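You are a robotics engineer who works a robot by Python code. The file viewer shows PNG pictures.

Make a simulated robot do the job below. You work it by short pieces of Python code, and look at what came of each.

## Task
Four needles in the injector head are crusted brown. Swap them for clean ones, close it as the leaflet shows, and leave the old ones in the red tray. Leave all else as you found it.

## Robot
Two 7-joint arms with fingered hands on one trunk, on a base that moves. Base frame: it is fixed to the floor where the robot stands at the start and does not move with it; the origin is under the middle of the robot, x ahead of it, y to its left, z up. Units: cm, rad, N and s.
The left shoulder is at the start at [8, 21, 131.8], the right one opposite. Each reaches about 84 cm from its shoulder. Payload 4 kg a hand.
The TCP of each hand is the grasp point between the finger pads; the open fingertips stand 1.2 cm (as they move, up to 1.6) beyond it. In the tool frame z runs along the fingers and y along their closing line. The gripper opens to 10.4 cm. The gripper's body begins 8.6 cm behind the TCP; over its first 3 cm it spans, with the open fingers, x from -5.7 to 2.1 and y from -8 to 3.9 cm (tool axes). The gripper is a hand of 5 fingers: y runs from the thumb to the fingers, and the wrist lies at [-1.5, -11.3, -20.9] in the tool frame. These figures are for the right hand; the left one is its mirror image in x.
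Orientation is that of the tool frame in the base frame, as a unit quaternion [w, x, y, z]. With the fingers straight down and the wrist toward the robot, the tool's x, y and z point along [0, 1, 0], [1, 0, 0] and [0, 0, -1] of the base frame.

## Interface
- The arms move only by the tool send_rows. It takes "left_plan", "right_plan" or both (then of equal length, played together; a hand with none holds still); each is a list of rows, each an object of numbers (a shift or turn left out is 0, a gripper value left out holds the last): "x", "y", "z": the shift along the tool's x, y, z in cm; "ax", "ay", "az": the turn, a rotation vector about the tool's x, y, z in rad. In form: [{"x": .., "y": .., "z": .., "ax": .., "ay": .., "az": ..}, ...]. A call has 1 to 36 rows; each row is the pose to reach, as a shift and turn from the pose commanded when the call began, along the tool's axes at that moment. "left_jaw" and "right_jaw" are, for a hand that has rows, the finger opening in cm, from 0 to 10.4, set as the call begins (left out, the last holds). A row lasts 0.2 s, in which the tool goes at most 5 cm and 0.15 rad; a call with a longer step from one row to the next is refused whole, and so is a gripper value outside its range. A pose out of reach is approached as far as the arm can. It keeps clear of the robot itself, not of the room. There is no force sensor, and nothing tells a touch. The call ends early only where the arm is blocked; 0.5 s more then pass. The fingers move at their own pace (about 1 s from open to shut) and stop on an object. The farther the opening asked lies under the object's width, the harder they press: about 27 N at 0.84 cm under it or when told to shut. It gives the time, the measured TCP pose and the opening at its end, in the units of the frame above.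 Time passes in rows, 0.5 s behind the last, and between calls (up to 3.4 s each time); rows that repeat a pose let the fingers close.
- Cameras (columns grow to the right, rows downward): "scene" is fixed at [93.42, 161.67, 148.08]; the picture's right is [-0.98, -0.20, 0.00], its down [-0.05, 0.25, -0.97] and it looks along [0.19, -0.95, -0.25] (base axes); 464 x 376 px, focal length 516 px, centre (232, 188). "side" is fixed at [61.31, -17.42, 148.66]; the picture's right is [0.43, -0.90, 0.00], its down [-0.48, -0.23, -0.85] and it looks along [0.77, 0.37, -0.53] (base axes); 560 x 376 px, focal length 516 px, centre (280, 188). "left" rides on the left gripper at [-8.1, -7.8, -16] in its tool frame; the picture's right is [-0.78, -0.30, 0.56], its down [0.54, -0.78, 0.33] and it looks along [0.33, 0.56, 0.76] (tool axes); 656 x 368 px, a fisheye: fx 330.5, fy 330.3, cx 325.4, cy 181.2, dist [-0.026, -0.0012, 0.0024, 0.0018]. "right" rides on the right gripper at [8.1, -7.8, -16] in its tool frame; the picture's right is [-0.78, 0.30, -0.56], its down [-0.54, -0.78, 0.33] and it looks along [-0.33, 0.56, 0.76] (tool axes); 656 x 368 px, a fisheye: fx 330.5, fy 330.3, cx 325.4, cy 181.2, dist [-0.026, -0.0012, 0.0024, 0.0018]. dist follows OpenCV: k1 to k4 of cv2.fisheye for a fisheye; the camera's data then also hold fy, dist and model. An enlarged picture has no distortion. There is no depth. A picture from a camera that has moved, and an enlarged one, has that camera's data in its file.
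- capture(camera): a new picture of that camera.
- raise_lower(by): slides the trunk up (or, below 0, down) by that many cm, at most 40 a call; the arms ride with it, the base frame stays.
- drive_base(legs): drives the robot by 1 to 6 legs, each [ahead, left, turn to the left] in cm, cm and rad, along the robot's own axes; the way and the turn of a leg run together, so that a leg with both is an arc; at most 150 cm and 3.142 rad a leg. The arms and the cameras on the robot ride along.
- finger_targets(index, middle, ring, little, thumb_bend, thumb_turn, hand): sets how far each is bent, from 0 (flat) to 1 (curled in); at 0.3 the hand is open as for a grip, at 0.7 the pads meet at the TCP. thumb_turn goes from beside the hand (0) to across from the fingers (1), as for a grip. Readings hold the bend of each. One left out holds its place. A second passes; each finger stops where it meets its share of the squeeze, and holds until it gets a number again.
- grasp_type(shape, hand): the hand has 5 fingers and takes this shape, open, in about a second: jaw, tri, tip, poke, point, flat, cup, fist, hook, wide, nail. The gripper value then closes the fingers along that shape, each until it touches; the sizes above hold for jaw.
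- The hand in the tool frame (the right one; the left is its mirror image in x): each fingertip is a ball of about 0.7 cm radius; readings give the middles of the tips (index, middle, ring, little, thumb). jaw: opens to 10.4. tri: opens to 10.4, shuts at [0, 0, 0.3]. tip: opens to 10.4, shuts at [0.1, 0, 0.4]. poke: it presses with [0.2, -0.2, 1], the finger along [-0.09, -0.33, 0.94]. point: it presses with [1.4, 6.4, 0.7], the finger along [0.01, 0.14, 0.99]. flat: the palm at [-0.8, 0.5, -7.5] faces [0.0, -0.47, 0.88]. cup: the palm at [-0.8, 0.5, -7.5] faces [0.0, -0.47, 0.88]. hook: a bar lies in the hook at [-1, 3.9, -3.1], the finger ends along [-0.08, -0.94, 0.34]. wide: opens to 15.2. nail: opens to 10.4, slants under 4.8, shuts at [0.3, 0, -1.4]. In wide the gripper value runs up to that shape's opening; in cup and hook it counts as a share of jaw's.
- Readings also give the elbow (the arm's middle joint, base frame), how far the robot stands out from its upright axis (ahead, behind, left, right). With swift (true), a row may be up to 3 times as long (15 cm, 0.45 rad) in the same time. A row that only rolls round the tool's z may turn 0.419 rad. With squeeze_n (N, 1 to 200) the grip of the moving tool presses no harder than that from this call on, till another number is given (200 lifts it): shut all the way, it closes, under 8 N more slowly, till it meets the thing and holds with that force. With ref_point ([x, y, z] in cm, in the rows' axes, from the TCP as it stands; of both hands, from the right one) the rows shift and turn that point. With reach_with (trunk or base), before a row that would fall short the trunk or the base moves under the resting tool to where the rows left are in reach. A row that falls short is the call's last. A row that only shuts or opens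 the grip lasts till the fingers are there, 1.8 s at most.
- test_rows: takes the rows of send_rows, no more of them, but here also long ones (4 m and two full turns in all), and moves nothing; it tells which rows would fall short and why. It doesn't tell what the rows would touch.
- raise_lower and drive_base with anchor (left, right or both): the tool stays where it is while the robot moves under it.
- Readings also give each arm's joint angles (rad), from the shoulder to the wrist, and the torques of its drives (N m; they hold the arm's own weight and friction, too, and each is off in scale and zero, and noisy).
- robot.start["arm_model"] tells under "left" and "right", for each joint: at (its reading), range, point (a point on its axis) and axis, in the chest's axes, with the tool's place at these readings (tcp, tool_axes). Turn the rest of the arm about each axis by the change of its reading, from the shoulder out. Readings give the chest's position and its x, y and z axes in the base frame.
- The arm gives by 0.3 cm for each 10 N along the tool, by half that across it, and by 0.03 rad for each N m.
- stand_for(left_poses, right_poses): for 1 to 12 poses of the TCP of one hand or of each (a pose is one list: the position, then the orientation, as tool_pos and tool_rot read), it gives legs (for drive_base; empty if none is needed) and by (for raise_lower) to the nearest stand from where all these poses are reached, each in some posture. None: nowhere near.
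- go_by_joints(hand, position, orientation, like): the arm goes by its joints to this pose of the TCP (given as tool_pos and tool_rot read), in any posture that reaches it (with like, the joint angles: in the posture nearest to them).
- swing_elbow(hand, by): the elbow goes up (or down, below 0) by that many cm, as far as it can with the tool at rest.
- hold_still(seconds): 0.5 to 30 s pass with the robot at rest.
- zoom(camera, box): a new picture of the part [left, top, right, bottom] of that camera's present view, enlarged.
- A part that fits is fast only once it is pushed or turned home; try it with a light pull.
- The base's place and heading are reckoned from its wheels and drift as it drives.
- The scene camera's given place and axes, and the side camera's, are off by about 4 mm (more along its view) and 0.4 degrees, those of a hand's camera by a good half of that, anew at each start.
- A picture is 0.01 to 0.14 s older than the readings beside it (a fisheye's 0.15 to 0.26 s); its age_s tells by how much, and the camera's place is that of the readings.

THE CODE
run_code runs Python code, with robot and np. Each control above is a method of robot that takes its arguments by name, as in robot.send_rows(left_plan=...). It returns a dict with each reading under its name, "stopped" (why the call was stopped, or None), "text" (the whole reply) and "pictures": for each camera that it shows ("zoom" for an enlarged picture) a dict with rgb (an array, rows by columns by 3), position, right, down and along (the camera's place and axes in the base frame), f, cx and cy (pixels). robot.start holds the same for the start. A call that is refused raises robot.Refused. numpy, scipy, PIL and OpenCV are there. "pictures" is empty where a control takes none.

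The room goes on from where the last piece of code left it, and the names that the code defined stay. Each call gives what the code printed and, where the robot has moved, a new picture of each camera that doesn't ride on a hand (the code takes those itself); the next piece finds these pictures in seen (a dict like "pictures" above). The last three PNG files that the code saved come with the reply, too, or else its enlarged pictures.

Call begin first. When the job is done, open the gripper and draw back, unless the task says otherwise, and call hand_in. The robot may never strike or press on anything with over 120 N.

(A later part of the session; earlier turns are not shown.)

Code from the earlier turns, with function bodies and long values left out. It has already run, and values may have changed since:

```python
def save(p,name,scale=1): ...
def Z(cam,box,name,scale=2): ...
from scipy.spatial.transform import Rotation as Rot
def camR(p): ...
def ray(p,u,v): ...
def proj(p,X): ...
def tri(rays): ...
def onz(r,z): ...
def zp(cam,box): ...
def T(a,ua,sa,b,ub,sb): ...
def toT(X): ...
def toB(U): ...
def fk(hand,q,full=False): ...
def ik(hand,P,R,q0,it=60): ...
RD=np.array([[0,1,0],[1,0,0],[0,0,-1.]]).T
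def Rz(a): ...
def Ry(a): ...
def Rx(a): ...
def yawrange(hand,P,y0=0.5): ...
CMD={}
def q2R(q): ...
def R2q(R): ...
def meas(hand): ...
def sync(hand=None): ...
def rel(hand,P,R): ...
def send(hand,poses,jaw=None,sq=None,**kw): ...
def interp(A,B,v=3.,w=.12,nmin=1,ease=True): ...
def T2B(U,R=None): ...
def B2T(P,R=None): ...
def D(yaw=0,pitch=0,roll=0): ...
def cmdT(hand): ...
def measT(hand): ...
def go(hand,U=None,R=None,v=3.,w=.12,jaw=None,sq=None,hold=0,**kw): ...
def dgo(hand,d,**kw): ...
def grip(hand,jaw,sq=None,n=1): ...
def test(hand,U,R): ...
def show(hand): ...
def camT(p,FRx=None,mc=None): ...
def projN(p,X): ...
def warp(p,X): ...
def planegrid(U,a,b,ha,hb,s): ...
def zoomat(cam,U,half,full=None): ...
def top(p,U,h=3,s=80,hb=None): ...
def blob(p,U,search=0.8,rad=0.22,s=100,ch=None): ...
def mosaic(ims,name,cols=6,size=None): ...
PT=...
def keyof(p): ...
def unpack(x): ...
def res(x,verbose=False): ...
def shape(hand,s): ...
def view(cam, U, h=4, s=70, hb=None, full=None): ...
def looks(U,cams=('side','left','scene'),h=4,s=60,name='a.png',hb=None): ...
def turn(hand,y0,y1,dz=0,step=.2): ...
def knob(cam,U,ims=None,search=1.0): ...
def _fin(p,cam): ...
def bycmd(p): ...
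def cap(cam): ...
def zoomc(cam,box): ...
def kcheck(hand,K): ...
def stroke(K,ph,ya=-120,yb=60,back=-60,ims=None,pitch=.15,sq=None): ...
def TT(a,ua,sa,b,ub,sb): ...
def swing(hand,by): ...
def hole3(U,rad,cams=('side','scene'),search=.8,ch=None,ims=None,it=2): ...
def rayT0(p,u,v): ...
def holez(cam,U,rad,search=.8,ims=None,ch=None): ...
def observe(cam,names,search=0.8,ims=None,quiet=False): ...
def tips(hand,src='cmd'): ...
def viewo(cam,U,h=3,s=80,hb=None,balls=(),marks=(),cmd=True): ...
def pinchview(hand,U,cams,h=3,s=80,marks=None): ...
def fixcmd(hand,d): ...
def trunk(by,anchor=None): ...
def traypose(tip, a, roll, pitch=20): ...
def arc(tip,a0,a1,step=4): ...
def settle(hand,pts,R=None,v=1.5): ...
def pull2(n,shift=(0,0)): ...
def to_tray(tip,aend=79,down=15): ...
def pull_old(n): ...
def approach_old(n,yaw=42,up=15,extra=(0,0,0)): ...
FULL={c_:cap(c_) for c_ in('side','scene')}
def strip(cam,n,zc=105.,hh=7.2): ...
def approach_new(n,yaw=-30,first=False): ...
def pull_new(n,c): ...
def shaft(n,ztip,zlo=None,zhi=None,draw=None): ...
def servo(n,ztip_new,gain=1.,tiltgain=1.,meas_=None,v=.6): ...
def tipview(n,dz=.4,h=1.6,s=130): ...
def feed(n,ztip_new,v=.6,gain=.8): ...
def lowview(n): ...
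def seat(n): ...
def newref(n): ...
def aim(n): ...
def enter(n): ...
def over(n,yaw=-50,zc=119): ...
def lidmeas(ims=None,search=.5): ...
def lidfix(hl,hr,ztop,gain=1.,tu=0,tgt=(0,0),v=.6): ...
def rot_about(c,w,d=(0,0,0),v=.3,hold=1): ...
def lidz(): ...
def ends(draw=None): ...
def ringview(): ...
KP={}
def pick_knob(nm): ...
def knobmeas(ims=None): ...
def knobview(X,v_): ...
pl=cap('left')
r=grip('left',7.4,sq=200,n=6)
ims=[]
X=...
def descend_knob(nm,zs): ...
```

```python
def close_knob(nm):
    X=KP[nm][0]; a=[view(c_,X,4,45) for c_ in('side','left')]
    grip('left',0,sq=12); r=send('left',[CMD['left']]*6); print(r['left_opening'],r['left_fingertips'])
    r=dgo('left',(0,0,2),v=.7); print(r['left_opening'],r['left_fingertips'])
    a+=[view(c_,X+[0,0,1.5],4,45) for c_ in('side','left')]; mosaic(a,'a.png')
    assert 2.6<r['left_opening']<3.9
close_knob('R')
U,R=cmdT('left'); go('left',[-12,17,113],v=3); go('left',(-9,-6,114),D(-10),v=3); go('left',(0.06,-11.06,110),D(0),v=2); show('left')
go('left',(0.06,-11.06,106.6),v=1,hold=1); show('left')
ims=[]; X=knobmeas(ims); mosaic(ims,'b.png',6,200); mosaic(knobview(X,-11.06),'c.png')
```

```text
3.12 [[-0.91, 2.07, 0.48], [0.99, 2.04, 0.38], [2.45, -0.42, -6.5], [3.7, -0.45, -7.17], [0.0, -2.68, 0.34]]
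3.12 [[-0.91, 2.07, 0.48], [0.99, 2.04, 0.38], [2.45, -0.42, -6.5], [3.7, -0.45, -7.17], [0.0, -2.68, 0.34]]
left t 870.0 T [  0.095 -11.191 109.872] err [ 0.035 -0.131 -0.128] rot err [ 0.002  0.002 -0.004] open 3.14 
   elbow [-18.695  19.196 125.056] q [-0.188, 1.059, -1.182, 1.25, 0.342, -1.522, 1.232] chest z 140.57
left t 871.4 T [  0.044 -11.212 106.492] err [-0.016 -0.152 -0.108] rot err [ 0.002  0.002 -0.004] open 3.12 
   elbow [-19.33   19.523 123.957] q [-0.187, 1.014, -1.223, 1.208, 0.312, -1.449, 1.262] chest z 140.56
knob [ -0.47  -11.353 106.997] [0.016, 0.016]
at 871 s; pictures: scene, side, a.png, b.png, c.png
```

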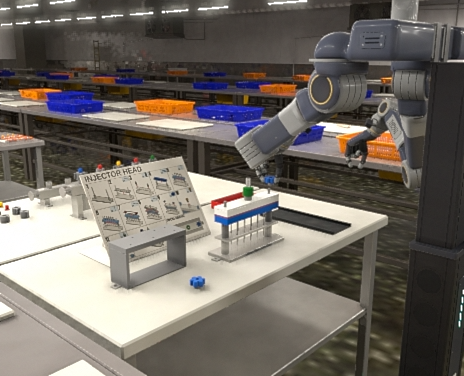

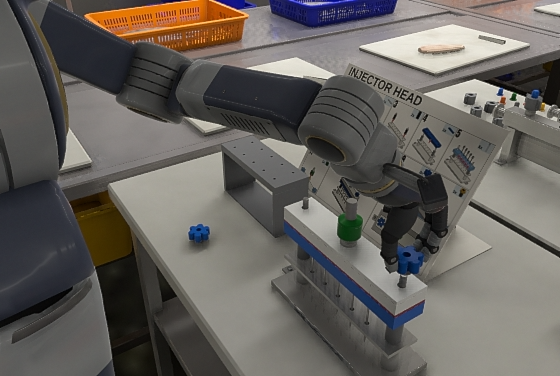

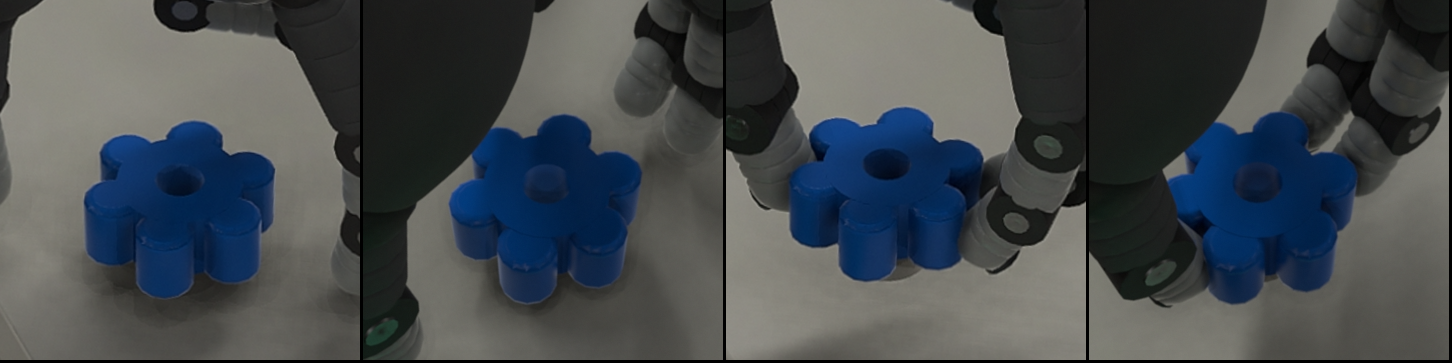

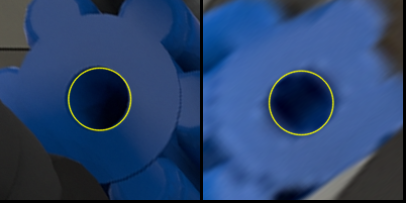

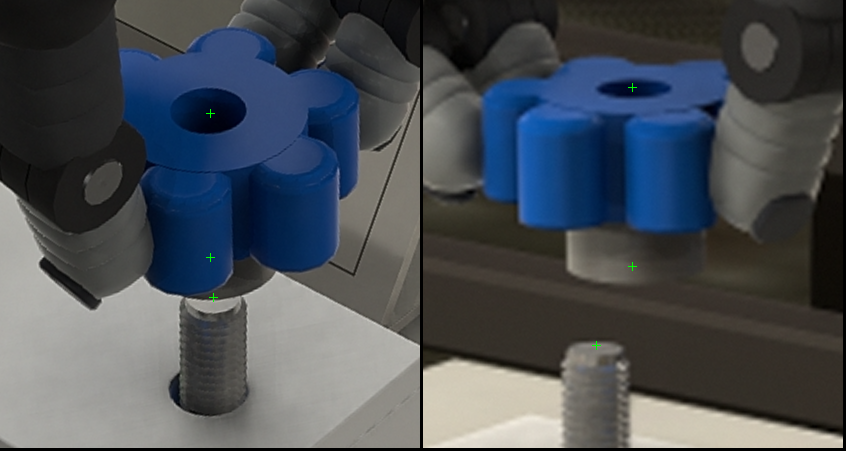

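```python
def knobservo(X,v_,ztop,gain=1.,tilt=(0,0),v=.5):
    e=X[:2]-[-.04,v_]; rot_about(X,[tilt[1],-tilt[0],0],(-gain*e[0],-gain*e[1],ztop-X[2]),v=v)
VR=-11.06
knobservo(X,VR,106.5,tilt=(.03,-.005)); X=knobmeas()
for k in range(4):
    knobservo(X,VR,106.1,gain=.75); X=knobmeas()
    if np.linalg.norm(X[:2]-[-.04,VR])<.07: break
mosaic(knobview(X,VR),'c.png'); show('left')
```

```text
knob [ -0.014 -10.986 106.52 ] [0.015, 0.015]
knob [ -0.027 -10.979 106.176] [0.014, 0.014]
knob [ -0.115 -11.135 106.104] [0.011, 0.011]
knob [ -0.011 -11.146 106.073] [0.016, 0.016]
knob [ -0.05  -11.067 106.105] [0.019, 0.019]
left t 874.7 T [  0.498 -10.864 105.671] err [-0.01  -0.099  0.026] rot err [-0.     0.003 -0.003] open 3.12 
   elbow [-19.68   19.519 123.327] q [-0.171, 0.988, -1.241, 1.213, 0.271, -1.414, 1.279] chest z 140.56
at 875 s; pictures: scene, side, c.png
```

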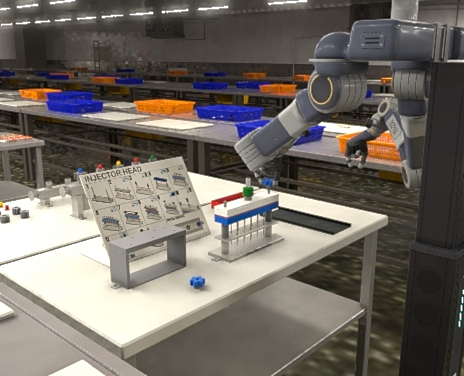

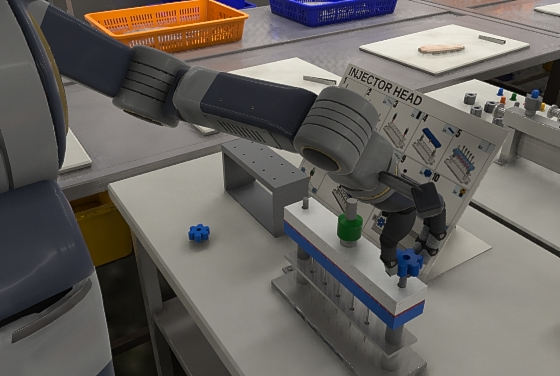

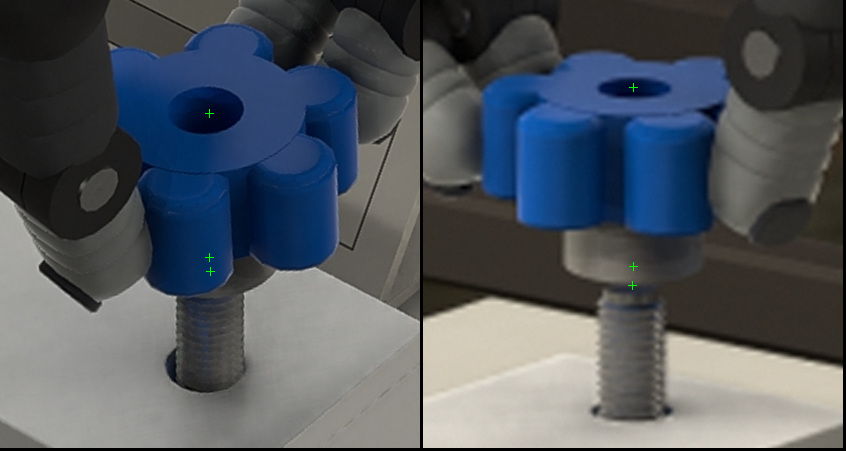

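```python
def lower_knob(X,v_):
    for zt in(105.55,105.0,104.55):
        knobservo(X,v_,zt,gain=.4,v=.35); X=knobmeas()
        if X[2]-zt>.2: print('lagging'); break
    show('left'); mosaic(knobview(X,v_),'c.png'); return X
X=lower_knob(X,VR)
```

```text
knob [  0.005 -11.023 105.488] [0.018, 0.018]
knob [ -0.039 -10.971 105.145] [0.007, 0.007]
knob [  0.01  -11.081 104.53 ] [0.01, 0.01]
left t 877.6 T [  0.413 -10.94  104.131] err [-0.08  -0.127  0.123] rot err [-0.     0.003 -0.003] open 3.02 
   elbow [-20.046  19.846 122.767] q [-0.175, 0.965, -1.248, 1.185, 0.253, -1.381, 1.288] chest z 140.56
at 878 s; pictures: scene, side, c.png
```

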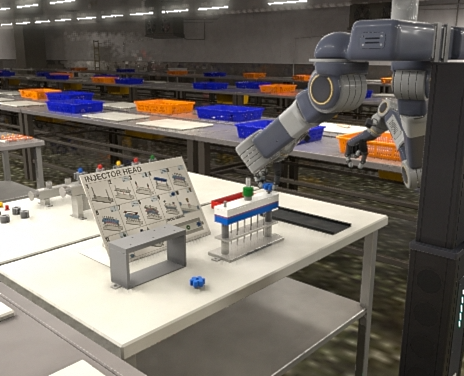

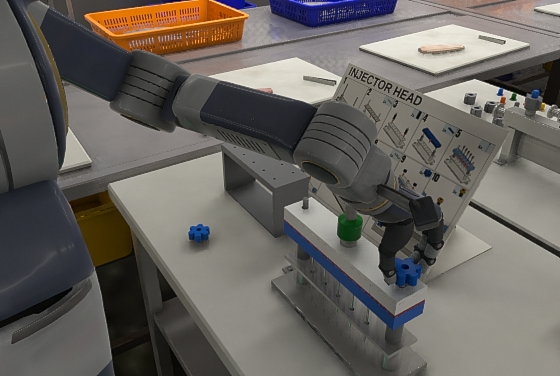

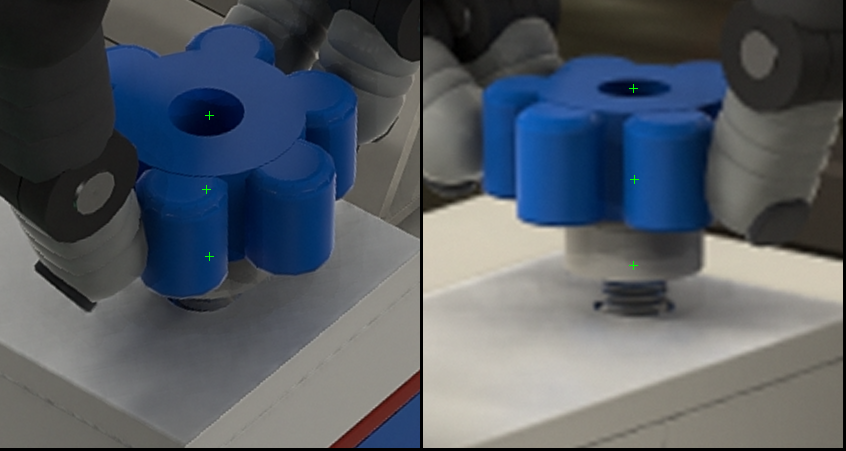

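```python
grip('left',6.2,n=3); fixcmd('left',(-.04,-.12,0))
KXY=np.array([0.0,-11.03])
go('left',(*KXY,104.05),D(-60),v=1,w=.25)
ims=[]; K=PT['KR'].copy(); K[2]=104.53; X,ph=knob('side',K,ims,search=.5); K[2]=X[2]; print(X,ph)
def cyaw(): return np.degrees(Rot.from_matrix(cmdT('left')[1]@RD.T).as_rotvec()[2])
def tstroke(K,ph,amount=175,ymax=62,sq=16,ims=None,press=.05,step=.2):
    y0=ph+60 if ph+60<=ymax else ph
    y1=max(y0-amount,-125)
    turn('left',cyaw(),y0,K[2]-.5-cmdT('left')[0][2],step=.3)
    grip('left',0,sq=sq); send('left',[CMD['left']]*2)
    r=turn('left',y0,y1,-.15*(y0-y1)/360-press,step=step); U,R=measT('left'); e=U-cmdT('left')[0]; re=Rot.from_matrix(R@cmdT('left')[1].T).as_rotvec(); op=r['left_opening']; t=np.array(r['left_fingertips'])[[0,1,4],:2].tolist(); tq=r['left_joint torques'][4:]
    grip('left',6.2,n=2)
    turn('left',y1,-60,step=.3)
    X,ph2=knob('side',K,ims,search=.5); print('turned',round(y0-y1),'knob',X,round(ph2,1),'dz',round(X[2]-K[2],3),'err',e,re,op,t,tq)
    return X,ph2
for i in range(3):
    X,ph=tstroke(K,ph,ims=ims); K[2]=X[2]
mosaic(ims,'a.png')
```

```text
[ -0.005 -11.024 104.554] -3.3875251889063946
turned 175 knob [ -0.004 -11.025 104.482] 2.0 dz -0.072 err [ 0.026 -0.159 -0.069] [-0.001 -0.003 -0.001] 3.08 [[-0.89, 2.35], [0.8, 2.33], [-0.16, -2.38]] [0.32, -0.51, 0.12]
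turned 175 knob [ -0.004 -11.025 104.409] 7.8 dz -0.073 err [-0.009 -0.063  0.123] [-0.001  0.003  0.001] 3.08 [[-0.91, 2.3], [0.91, 2.26], [-0.01, -2.26]] [0.4, 0.05, 0.02]
turned 133 knob [ -0.003 -11.027 104.359] -7.4 dz -0.049 err [ 0.25  -0.257 -0.022] [-0.007  0.003 -0.001] 2.97 [[-0.88, 2.35], [0.79, 2.27], [-0.14, -2.33]] [0.01, -1.02, 0.12]
at 919 s; pictures: scene, side, a.png
```

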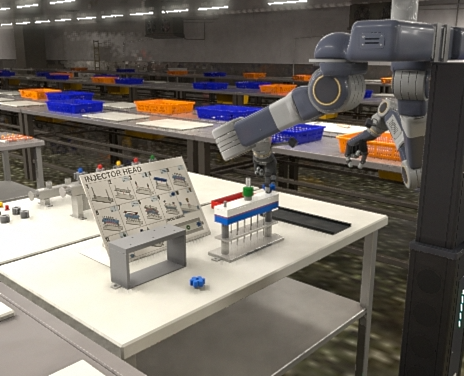

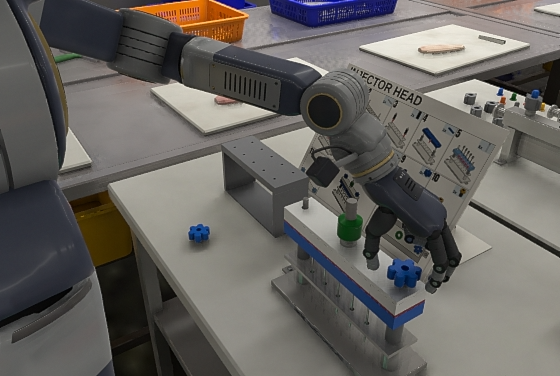

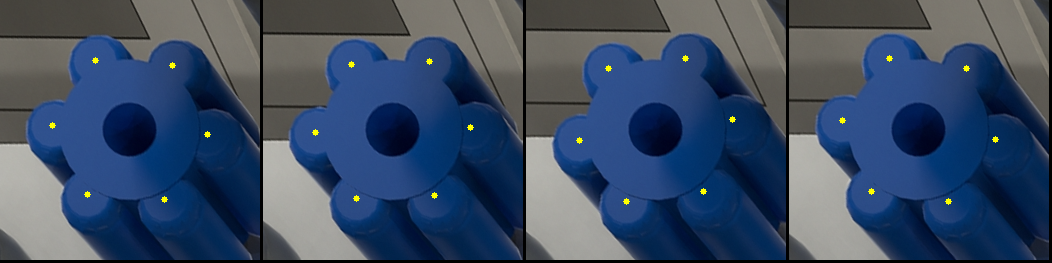

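```python
ims=[]
for i in range(8):
    rem=(K[2]-103.96)/.15*360-45
    if rem<25: break
    z0=K[2]; X,ph=tstroke(K,ph,amount=min(180,rem),ims=ims); K[2]=X[2]
    if z0-K[2]<.005: break
KR_state=(K.copy(),ph); mosaic(ims,'a.png',4)
```

```text
turned 178 knob [ -0.003 -11.026 104.288] -8.4 dz -0.072 err [ 0.075 -0.106 -0.014] [-0.003 -0.003 -0.003] 3.22 [[-0.72, 2.2], [0.91, 2.17], [-0.12, -2.34]] [0.07, -1.15, 0.08]
turned 177 knob [ -0.003 -11.026 104.21 ] -8.0 dz -0.077 err [ 0.175 -0.115  0.048] [-0.007  0.005 -0.005] 3.03 [[-0.95, 2.15], [0.94, 2.32], [0.04, -2.19]] [-0.1, -1.25, 0.09]
turned 177 knob [ -0.003 -11.026 104.136] -6.5 dz -0.074 err [0.088 0.008 0.025] [-0.005 -0.001  0.   ] 3.17 [[-0.93, 2.27], [0.87, 2.26], [0.0, -2.26]] [0.0, -0.16, -0.13]
turned 178 knob [ -0.003 -11.026 104.059] -6.5 dz -0.078 err [ 0.102 -0.054  0.11 ] [-0.001  0.003 -0.005] 3.26 [[-0.85, 2.39], [0.87, 2.25], [-0.1, -2.29]] [0.2, -0.12, -0.11]
turned 178 knob [ -0.002 -11.027 103.981] -3.1 dz -0.077 err [ 0.048 -0.216  0.038] [-0.001  0.003  0.   ] 3.08 [[-0.89, 2.32], [0.76, 2.27], [-0.14, -2.3]] [0.34, 0.28, -0.12]
at 988 s; pictures: scene, side, a.png
```

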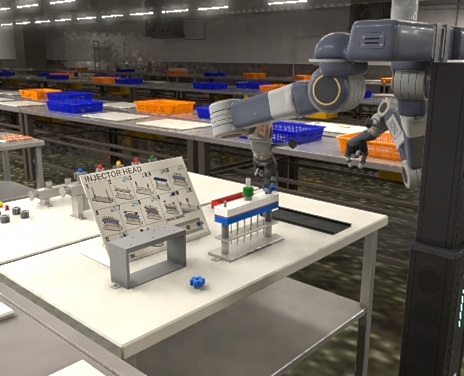

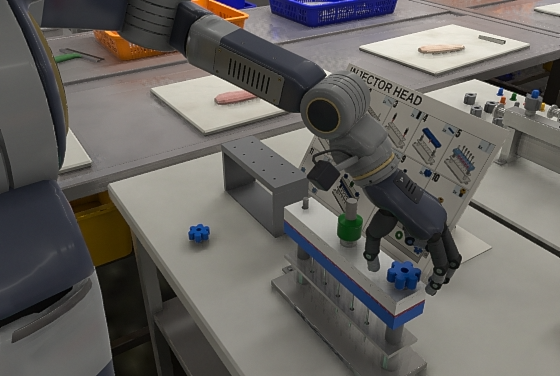

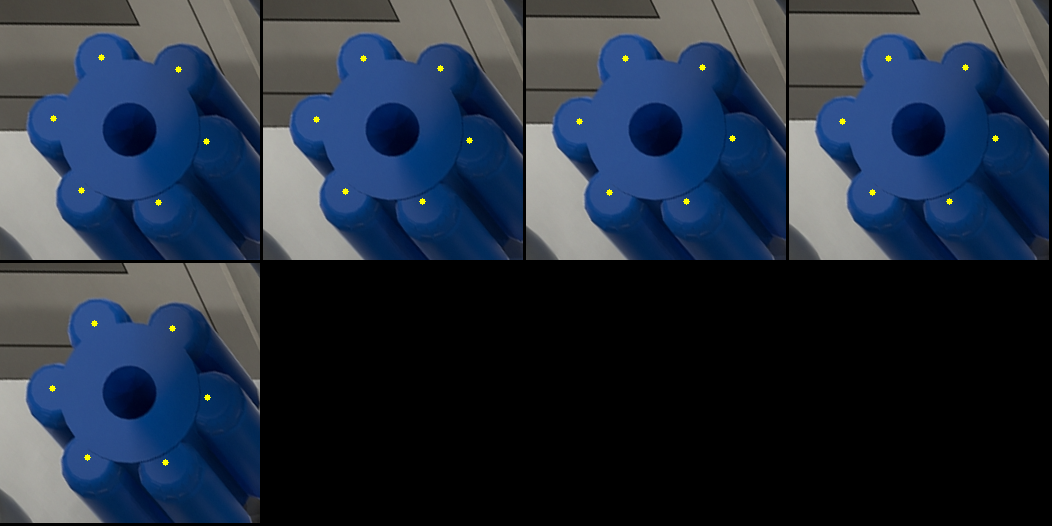

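```python
dgo('left',(0,0,10.5),v=2.5); go('left',(-9,12,115),D(-40),v=4); go('left',(-10,33,108),D(-35),v=4,jaw=7.2); show('left')
ims=[]; X,e=hole3((-9.97,32.97,87.32),.5,ch=2,ims=ims,search=.5); X2,ph=knob('side',X,ims,search=.4); KP['L']=(X,ph); print(X,e,ph)
def descend_knob(nm,zs):
    X,ph=KP[nm]; yaw=ph-60; c=X+.1*np.array([np.cos(np.radians(yaw)),np.sin(np.radians(yaw)),0]); es=[]
    for z in zs:
        r=go('left',c+[0,0,z],D(yaw),v=1.5 if z>3 else .6,hold=2)
        k,q=holez('side',X,.5,.8,None,2); es.append(measT('left')[0]-cmdT('left')[0])
        print(z,'err',es[-1],'knob',k-X,np.round(q,2),r['left_opening'])
        if np.linalg.norm(k-X)>.7: raise RuntimeError('knob moved')
    return np.mean(es,0)
e=descend_knob('L',[12,7,4,2.4]); fixcmd('left',e)
descend_knob('L',[1.0,-.5]); show('left')
mosaic([view(c_,KP['L'][0],5,45) for c_ in('side','scene','left')],'a.png')
```

```text
left t 995.5 T [ -9.946  33.292 107.854] err [ 0.054  0.292 -0.146] rot err [-0.001 -0.005  0.002] open 6.94 
   elbow [-45.757  51.486 136.586] q [1.541, 1.428, -1.897, 1.805, 1.634, -0.682, -0.471] chest z 140.35
[-9.97  32.977 87.336] [0.01, 0.01] 25.30492212005622
12 err [ 0.045  0.068 -0.012] knob [-0.01 -0.01  0.  ] [0.53 0.42] 6.94
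7 err [0.022 0.074 0.028] knob [-0.01 -0.01  0.  ] [0.53 0.42] 6.94
4 err [ 0.117  0.026 -0.052] knob [-0.011 -0.011  0.   ] [0.53 0.42] 6.94
2.4 err [-0.014  0.026 -0.112] knob [-0.017 -0.019 -0.   ] [0.53 0.42] 6.94
1.0 err [-0.108  0.003  0.028] knob [-0.088 -0.116 -0.   ] [0.47 0.37] 6.94
-0.5 err [0.208 0.173 0.098] knob [-0.062 -0.205  0.   ] [0.41 0.17] 6.94
left t 1004.3 T [-9.679 33.093 86.934] err [0.208 0.173 0.098] rot err [-0.001 -0.005 -0.004] open 6.94 
   elbow [-43.442  46.671 123.399] q [1.449, 0.941, -2.089, 1.278, 1.63, -0.461, -0.942] chest z 140.45
at 1004 s; pictures: scene, side, a.png
```

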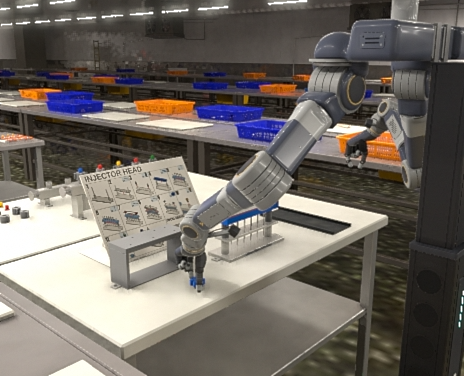

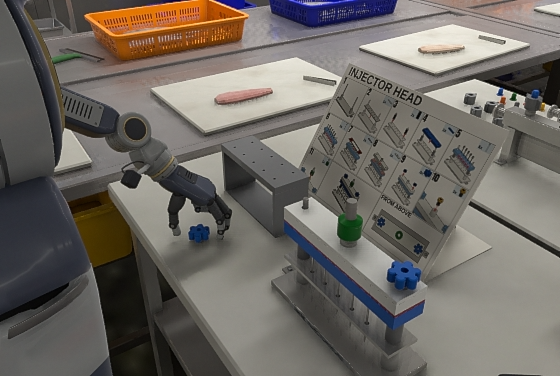

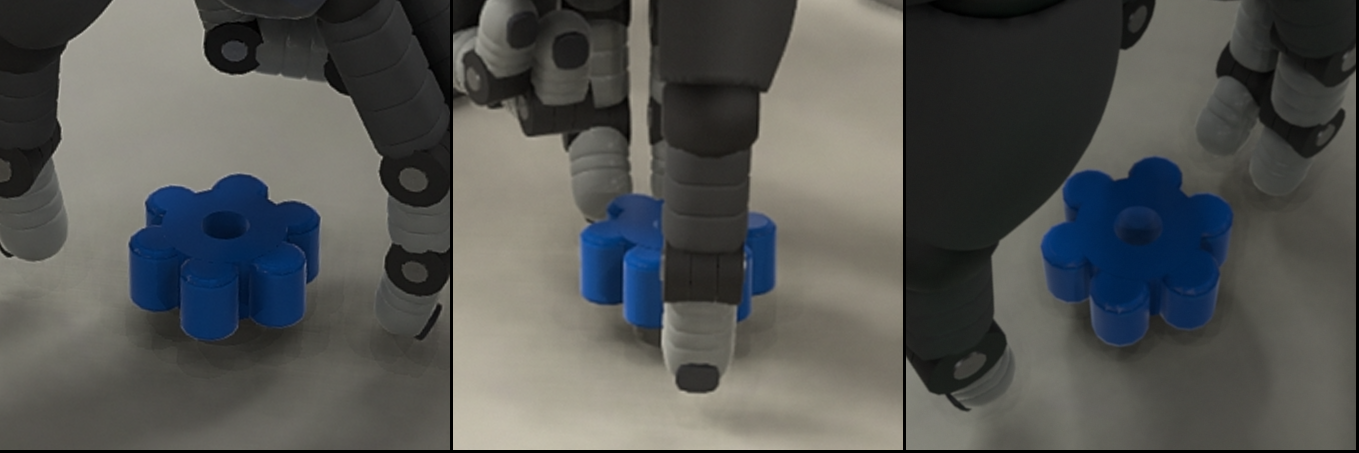

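```python
close_knob('L'); VL=10.99
go('left',[-10,31,111],v=3); go('left',(0.2,VL,111),D(0),v=3); show('left')
go('left',(0.2,VL,106.6),v=1,hold=1); show('left')
ims=[]; X=knobmeas(ims); mosaic(ims,'b.png',6,200); mosaic(knobview(X,VL),'c.png')
```

```text
3.16 [[-0.88, 2.05, 0.38], [0.9, 2.17, 0.43], [2.54, -0.52, -6.52], [3.71, -0.65, -7.05], [0.02, -2.55, 0.31]]
3.17 [[-0.88, 2.05, 0.38], [0.9, 2.17, 0.43], [2.54, -0.44, -6.55], [3.71, -0.65, -7.05], [-0.12, -2.6, 0.31]]
left t 1015.1 T [  0.141  11.167 111.138] err [-0.059  0.177  0.138] rot err [-0.003  0.002  0.   ] open 3.17 
   elbow [-22.202  40.768 133.217] q [0.625, 1.328, -1.679, 1.759, 0.7, -1.267, 1.255] chest z 140.48
left t 1017.2 T [  0.099  10.975 106.629] err [-0.101 -0.015  0.029] rot err [-0.003  0.002  0.   ] open 3.07 
   elbow [-22.518  40.457 131.657] q [0.623, 1.258, -1.775, 1.709, 0.6, -1.185, 1.3] chest z 140.34
knob [ -0.222  10.788 107.157] [0.0, 0.0]
at 1017 s; pictures: scene, side, a.png, b.png, c.png
```

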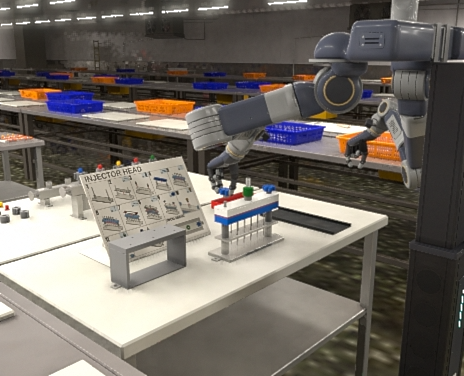

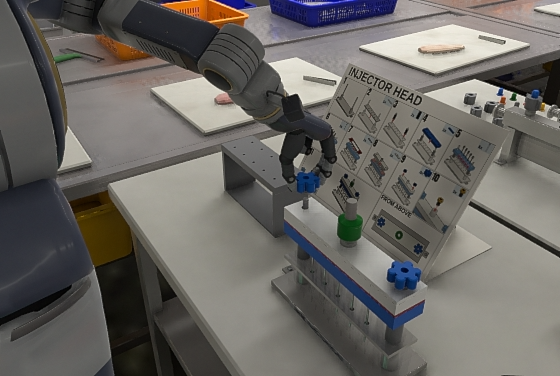

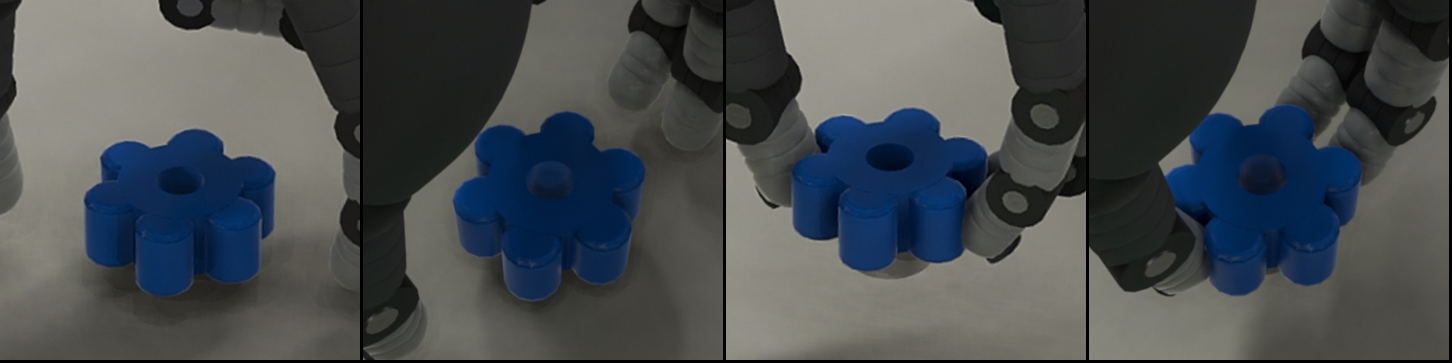

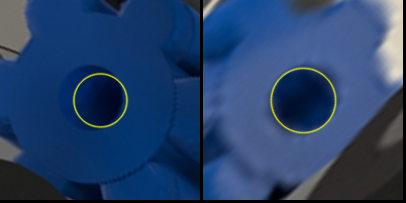

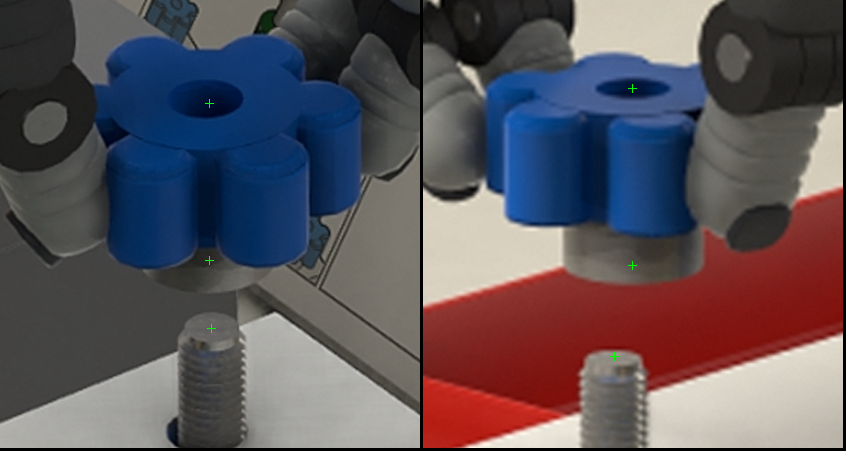

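```python
BK=np.array([-.03,.025,0]); _km=knobmeas
def knobmeasL(ims=None): return _km(ims)+BK
X=X+BK
knobservo(X,VL,106.5,gain=.85); X=knobmeasL()
for k in range(5):
    knobservo(X,VL,106.1,gain=.65); X=knobmeasL()
    if np.linalg.norm(X[:2]-[-.04,VL])<.06: break
mosaic(knobview(X,VL),'c.png'); show('left')
```

```text
knob [  0.059  10.923 106.531] [0.018, 0.018]
knob [  0.059  11.027 106.083] [0.012, 0.012]
knob [  0.031  11.016 106.076] [0.013, 0.013]
knob [ -0.091  10.974 106.149] [0.016, 0.016]
knob [  0.059  10.897 106.054] [0.011, 0.011]
knob [  0.044  10.902 106.056] [0.015, 0.015]
left t 1021.3 T [  0.249  11.148 105.478] err [-0.023  0.015 -0.071] rot err [-0.003  0.002  0.   ] open 3.15 
   elbow [-22.965  40.113 131.088] q [0.627, 1.234, -1.789, 1.688, 0.578, -1.164, 1.297] chest z 140.34
at 1021 s; pictures: scene, side, c.png
```

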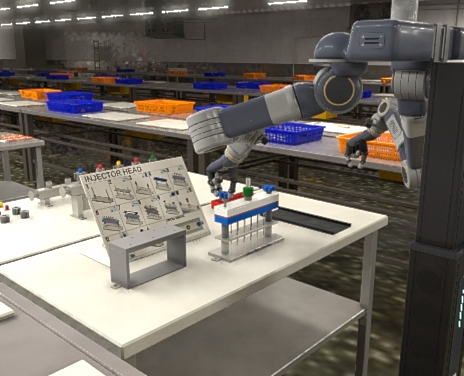

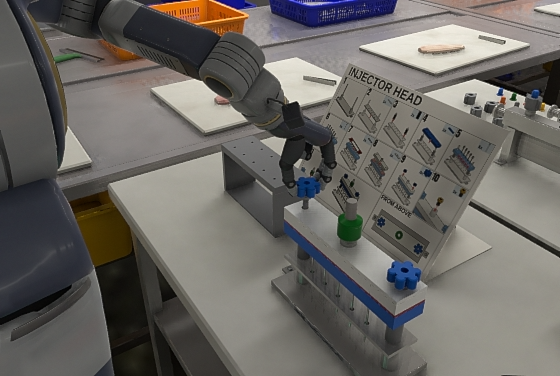

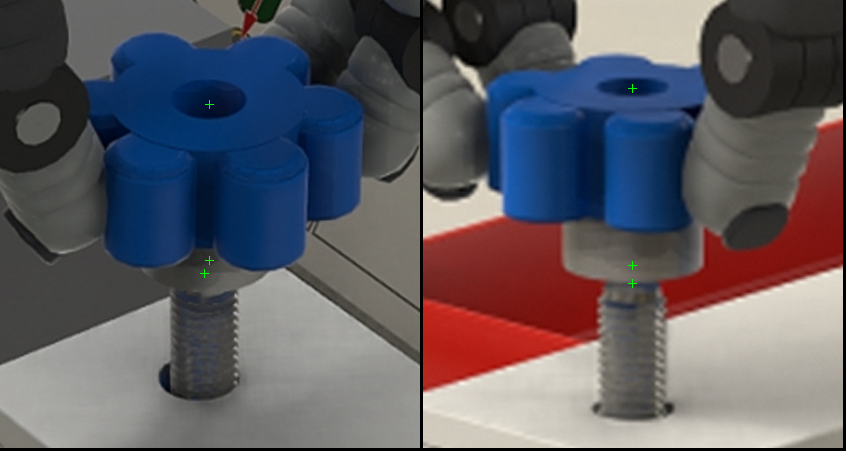

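```python
rot_about(X-[0,0,2.62],[-.02,-.02,0],(0,0,-.5),v=.35); X=_km(); 
for zt in(105.05,104.55):
    knobservo(X,VL,zt,gain=.35,v=.35); X=_km()
    if X[2]-zt>.2: print('lagging'); break
show('left'); mosaic(knobview(X,VL),'c.png')
```

```text
knob [ -0.061  10.942 105.622] [0.011, 0.011]
knob [ -0.028  10.995 105.016] [0.013, 0.013]
knob [  0.015  10.944 104.527] [0.009, 0.009]
left t 1023.8 T [  0.215  11.372 103.958] err [-0.018  0.183 -0.054] rot err [0.001 0.006 0.   ] open 3.14 
   elbow [-23.71   40.102 129.589] q [0.648, 1.19, -1.817, 1.676, 0.515, -1.121, 1.314] chest z 140.35
at 1024 s; pictures: scene, side, c.png
```

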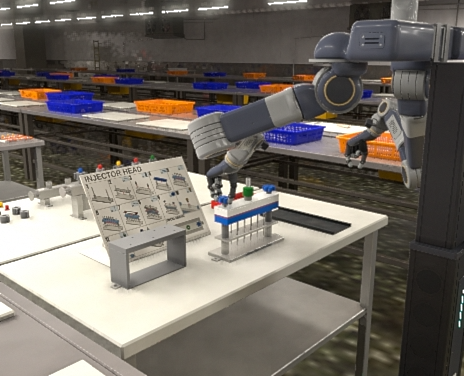

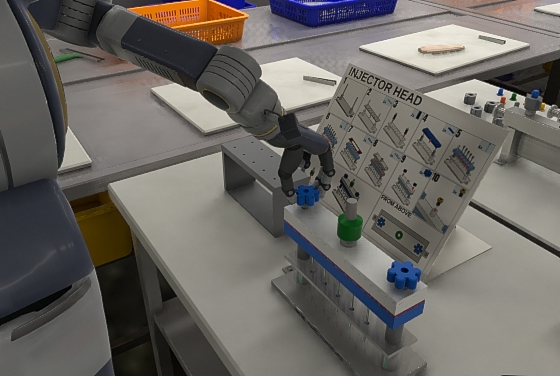

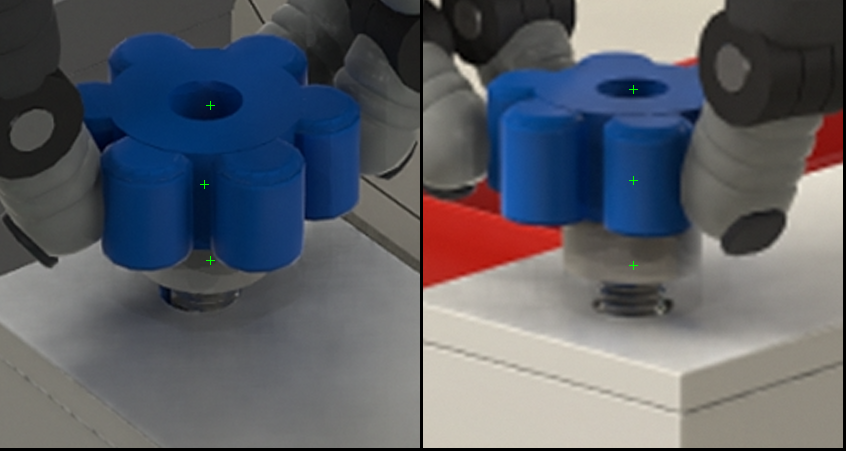

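```python
grip('left',6.2,n=3); fixcmd('left',(-.03,.07,0))
go('left',(0,11.03,104.05),D(-60),v=1,w=.25)
ims=[]; K=PT['KL'].copy(); K[2]=104.53; X,ph=knob('side',K,ims,search=.5); K[2]=X[2]; print(X,ph)
for i in range(5):
    z0=K[2]; X,ph=tstroke(K,ph,amount=180,ymax=72,ims=ims); K[2]=X[2]
    if i>0 and z0-K[2]<.02: break
show('left'); mosaic(ims,'a.png',6)
```

```text
[ -0.02   11.045 104.54 ] -8.268723917447588
turned 177 knob [ -0.023  11.047 104.459] -5.2 dz -0.081 err [ 0.086 -0.041  0.022] [ 0.001  0.003 -0.003] 3.08 [[-0.89, 2.27], [0.91, 2.28], [0.02, -2.33]] [0.13, -0.25, -0.05]
turned 180 knob [ -0.022  11.046 104.385] -5.0 dz -0.074 err [ 0.104 -0.147  0.084] [-0.003 -0.003 -0.001] 3.3 [[-0.88, 2.35], [0.88, 2.32], [-0.01, -2.29]] [0.21, -0.31, 0.02]
turned 180 knob [ -0.025  11.048 104.299] -4.6 dz -0.086 err [ 0.028 -0.1    0.098] [-0.007  0.003 -0.003] 3.06 [[-0.9, 2.33], [0.86, 2.3], [-0.02, -2.35]] [0.22, 0.26, -0.03]
turned 180 knob [ -0.024  11.048 104.242] -5.5 dz -0.056 err [ 0.088 -0.216  0.245] [-0.005  0.001 -0.003] 3.17 [[-0.94, 2.24], [0.81, 2.34], [0.0, -2.31]] [-0.13, -0.86, 0.08]
turned 179 knob [ -0.021  11.046 104.172] -3.3 dz -0.07 err [-0.094 -0.187  0.101] [-0.003 -0.001 -0.003] 3.17 [[-0.78, 2.11], [0.91, 2.34], [0.0, -2.36]] [0.31, 0.29, -0.1]
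left t 1089.3 T [ -0.011  10.976 103.799] err [-0.011 -0.054  0.181] rot err [-0.001  0.001  0.003] open 6.13 
   elbow [-22.817  42.492 136.586] q [0.686, 1.429, -1.972, 1.429, 1.791, -0.546, -0.485] chest z 140.18
at 1089 s; pictures: scene, side, a.png
```

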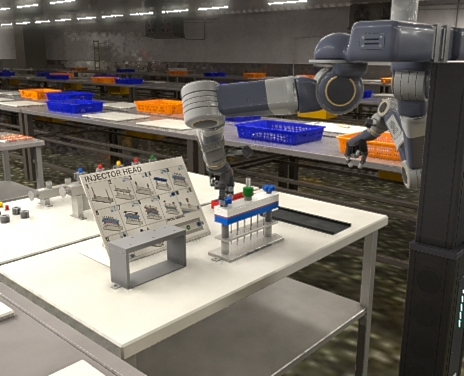

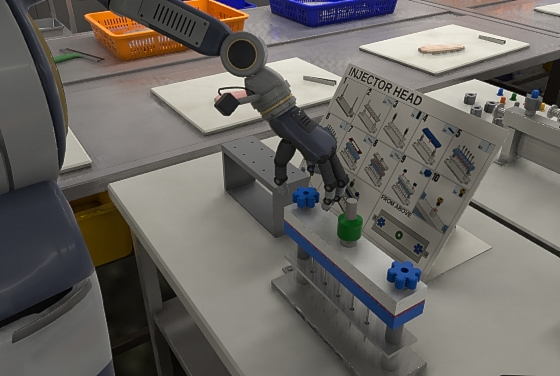

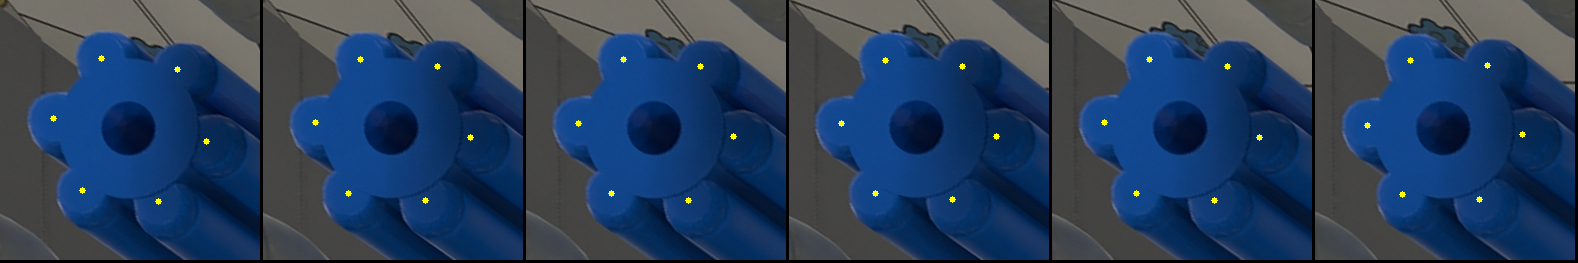

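```python
ims=[]
for i in range(4):
    rem=(K[2]-103.94)/.15*360-45
    if rem<25: break
    z0=K[2]; X,ph=tstroke(K,ph,amount=min(180,rem),ymax=72,ims=ims); K[2]=X[2]
def tighten(K,ph,n=7,step=15,start=0):
    y0=ph+start
    turn('left',cyaw(),y0,K[2]-.5-cmdT('left')[0][2],step=.3)
    grip('left',0,sq=200); send('left',[CMD['left']]*6); ims=[]; y=y0; last=ph; acc=0
    for k in range(n):
        r=turn('left',y,y-step,-.006,step=.1); y-=step
        U,R=measT('left'); re=Rot.from_matrix(R@cmdT('left')[1].T).as_rotvec()
        X,p2=knob('side',K,ims,search=.4); d=(p2-last+45)%60-45; acc+=d; last=p2
        print('hand',round(y-y0),'knob',round(acc,1),'z',X[2].round(3),'rot err',re,r['left_opening'],np.array(r['left_fingertips'])[[0,1,4],:2].tolist(),r['left_joint torques'][4:])
        if (y0-y)+acc>16: print('knob has stopped'); break
    grip('left',6.2,n=3); turn('left',y,-60,step=.3)
    X,p2=knob('side',K,ims,search=.4); print('final',X,p2); mosaic(ims,'a.png',4); return X,p2
X,ph=tighten(K,ph,n=6); K[2]=X[2]
```

```text
turned 180 knob [ -0.02   11.045 104.089] -1.5 dz -0.083 err [ 0.215 -0.08   0.311] [-0.007 -0.005  0.001] 3.24 [[-0.9, 2.35], [0.96, 2.39], [-0.14, -2.22]] [0.11, 0.3, -0.19]
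turned 180 knob [ -0.022  11.046 104.018] -4.6 dz -0.071 err [ 0.163 -0.206  0.144] [-0.003 -0.001 -0.003] 3.18 [[-0.87, 2.22], [0.88, 2.3], [-0.03, -2.43]] [0.2, -0.89, 0.08]
turned 143 knob [ -0.021  11.046 103.949] -29.4 dz -0.07 err [ 0.013 -0.133  0.08 ] [-0.008 -0.003  0.002] 3.09 [[-0.94, 2.31], [0.79, 2.42], [0.12, -2.29]] [0.16, 0.68, -0.16]
hand -15 knob -13.5 z 103.916 rot err [-0.    -0.004  0.002] 2.79 [[-0.99, 2.16], [0.95, 2.26], [0.06, -2.36]] [0.08, 0.2, -0.05]
hand -30 knob -25.8 z 103.948 rot err [ 0.001 -0.003 -0.001] 2.8 [[-0.82, 2.3], [0.95, 2.26], [-0.21, -2.32]] [0.22, 0.0, 0.02]
hand -45 knob -43.8 z 103.931 rot err [-0.006  0.001 -0.002] 2.79 [[-0.82, 2.3], [0.95, 2.26], [-0.15, -2.34]] [0.29, -0.06, -0.02]
hand -60 knob -60.3 z 103.917 rot err [-0.007  0.006  0.   ] 2.82 [[-0.83, 2.22], [0.95, 2.26], [0.01, -2.28]] [0.35, -0.26, -0.03]
hand -75 knob -94.2 z 103.805 rot err [-0.001 -0.001  0.004] 2.82 [[-0.81, 2.32], [0.95, 2.26], [0.01, -2.28]] [0.08, -0.04, -0.18]
hand -90 knob -121.4 z 103.814 rot err [-0.005  0.007 -0.001] 2.67 [[-0.96, 2.24], [0.95, 2.26], [0.07, -2.27]] [0.13, -0.12, -0.18]
final [ -0.019  11.044 103.92 ] 0.3180792808792887
at 1142 s; pictures: scene, side, a.png
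```

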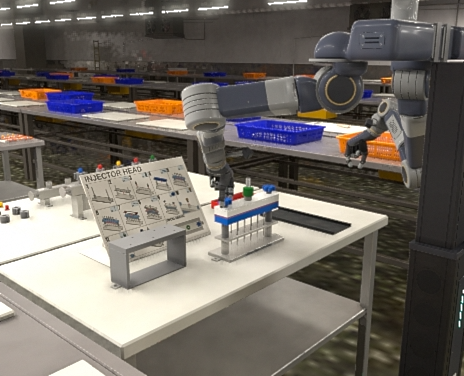

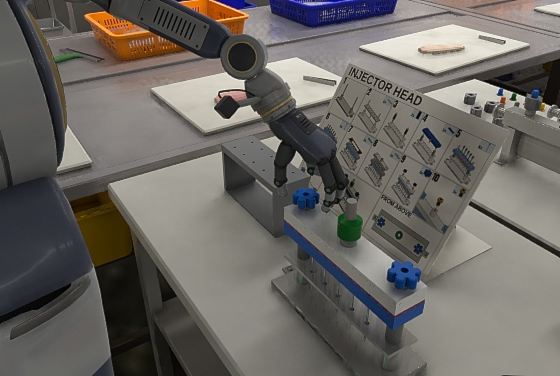

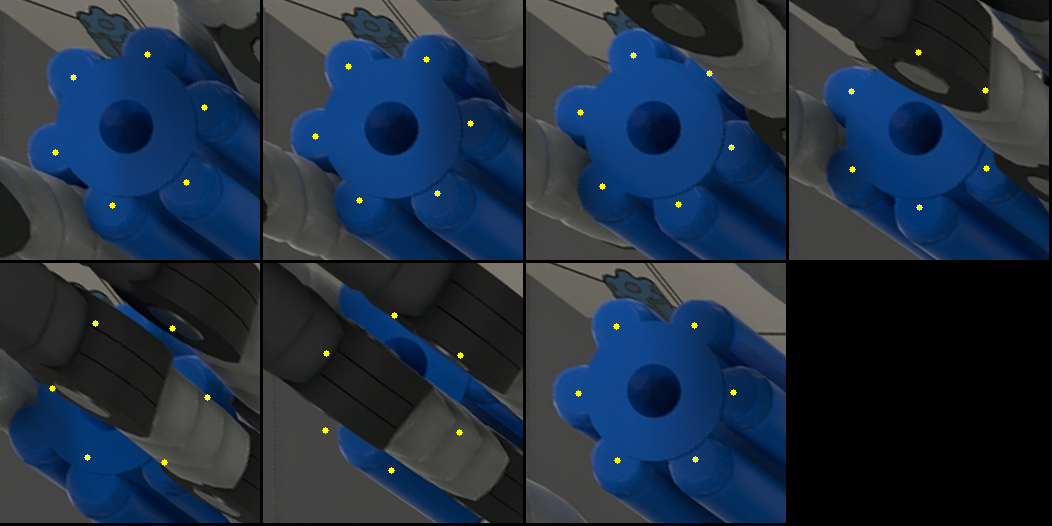

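```python
X,ph=tighten(K,ph,n=6,step=12,start=0); K[2]=X[2]
mosaic([view('scene',(0,11,101.5),3.5,80),view('scene',(0,-11,101.5),3.5,80)],'b.png')
```

```text
hand -12 knob -11.7 z 103.874 rot err [ 0.001 -0.     0.007] 2.95 [[-0.83, 2.48], [0.91, 2.3], [-0.12, -2.18]] [-0.33, 0.75, -0.08]
hand -24 knob -22.6 z 103.865 rot err [ 0.002 -0.002  0.003] 2.92 [[-0.83, 2.48], [0.91, 2.3], [0.03, -2.18]] [-0.67, 0.62, -0.09]
hand -36 knob -33.7 z 103.883 rot err [-0.001  0.001  0.008] 2.91 [[-0.83, 2.48], [0.91, 2.3], [0.03, -2.18]] [-0.38, 0.62, -0.28]
hand -48 knob -45.8 z 103.88 rot err [-0.001 -0.002  0.007] 2.91 [[-0.83, 2.48], [0.91, 2.3], [0.03, -2.18]] [-0.22, 0.64, -0.24]
hand -60 knob -57.6 z 103.901 rot err [-0.006  0.005  0.008] 2.81 [[-0.83, 2.48], [0.89, 2.41], [0.15, -2.22]] [-0.07, 0.36, -0.29]
hand -72 knob -69.6 z 103.896 rot err [-0.006  0.001  0.011] 2.81 [[-0.83, 2.48], [0.89, 2.41], [0.15, -2.22]] [0.18, 0.3, -0.31]
final [ -0.02   11.045 103.896] -9.207409921238291
at 1158 s; pictures: scene, side, a.png, b.png
```

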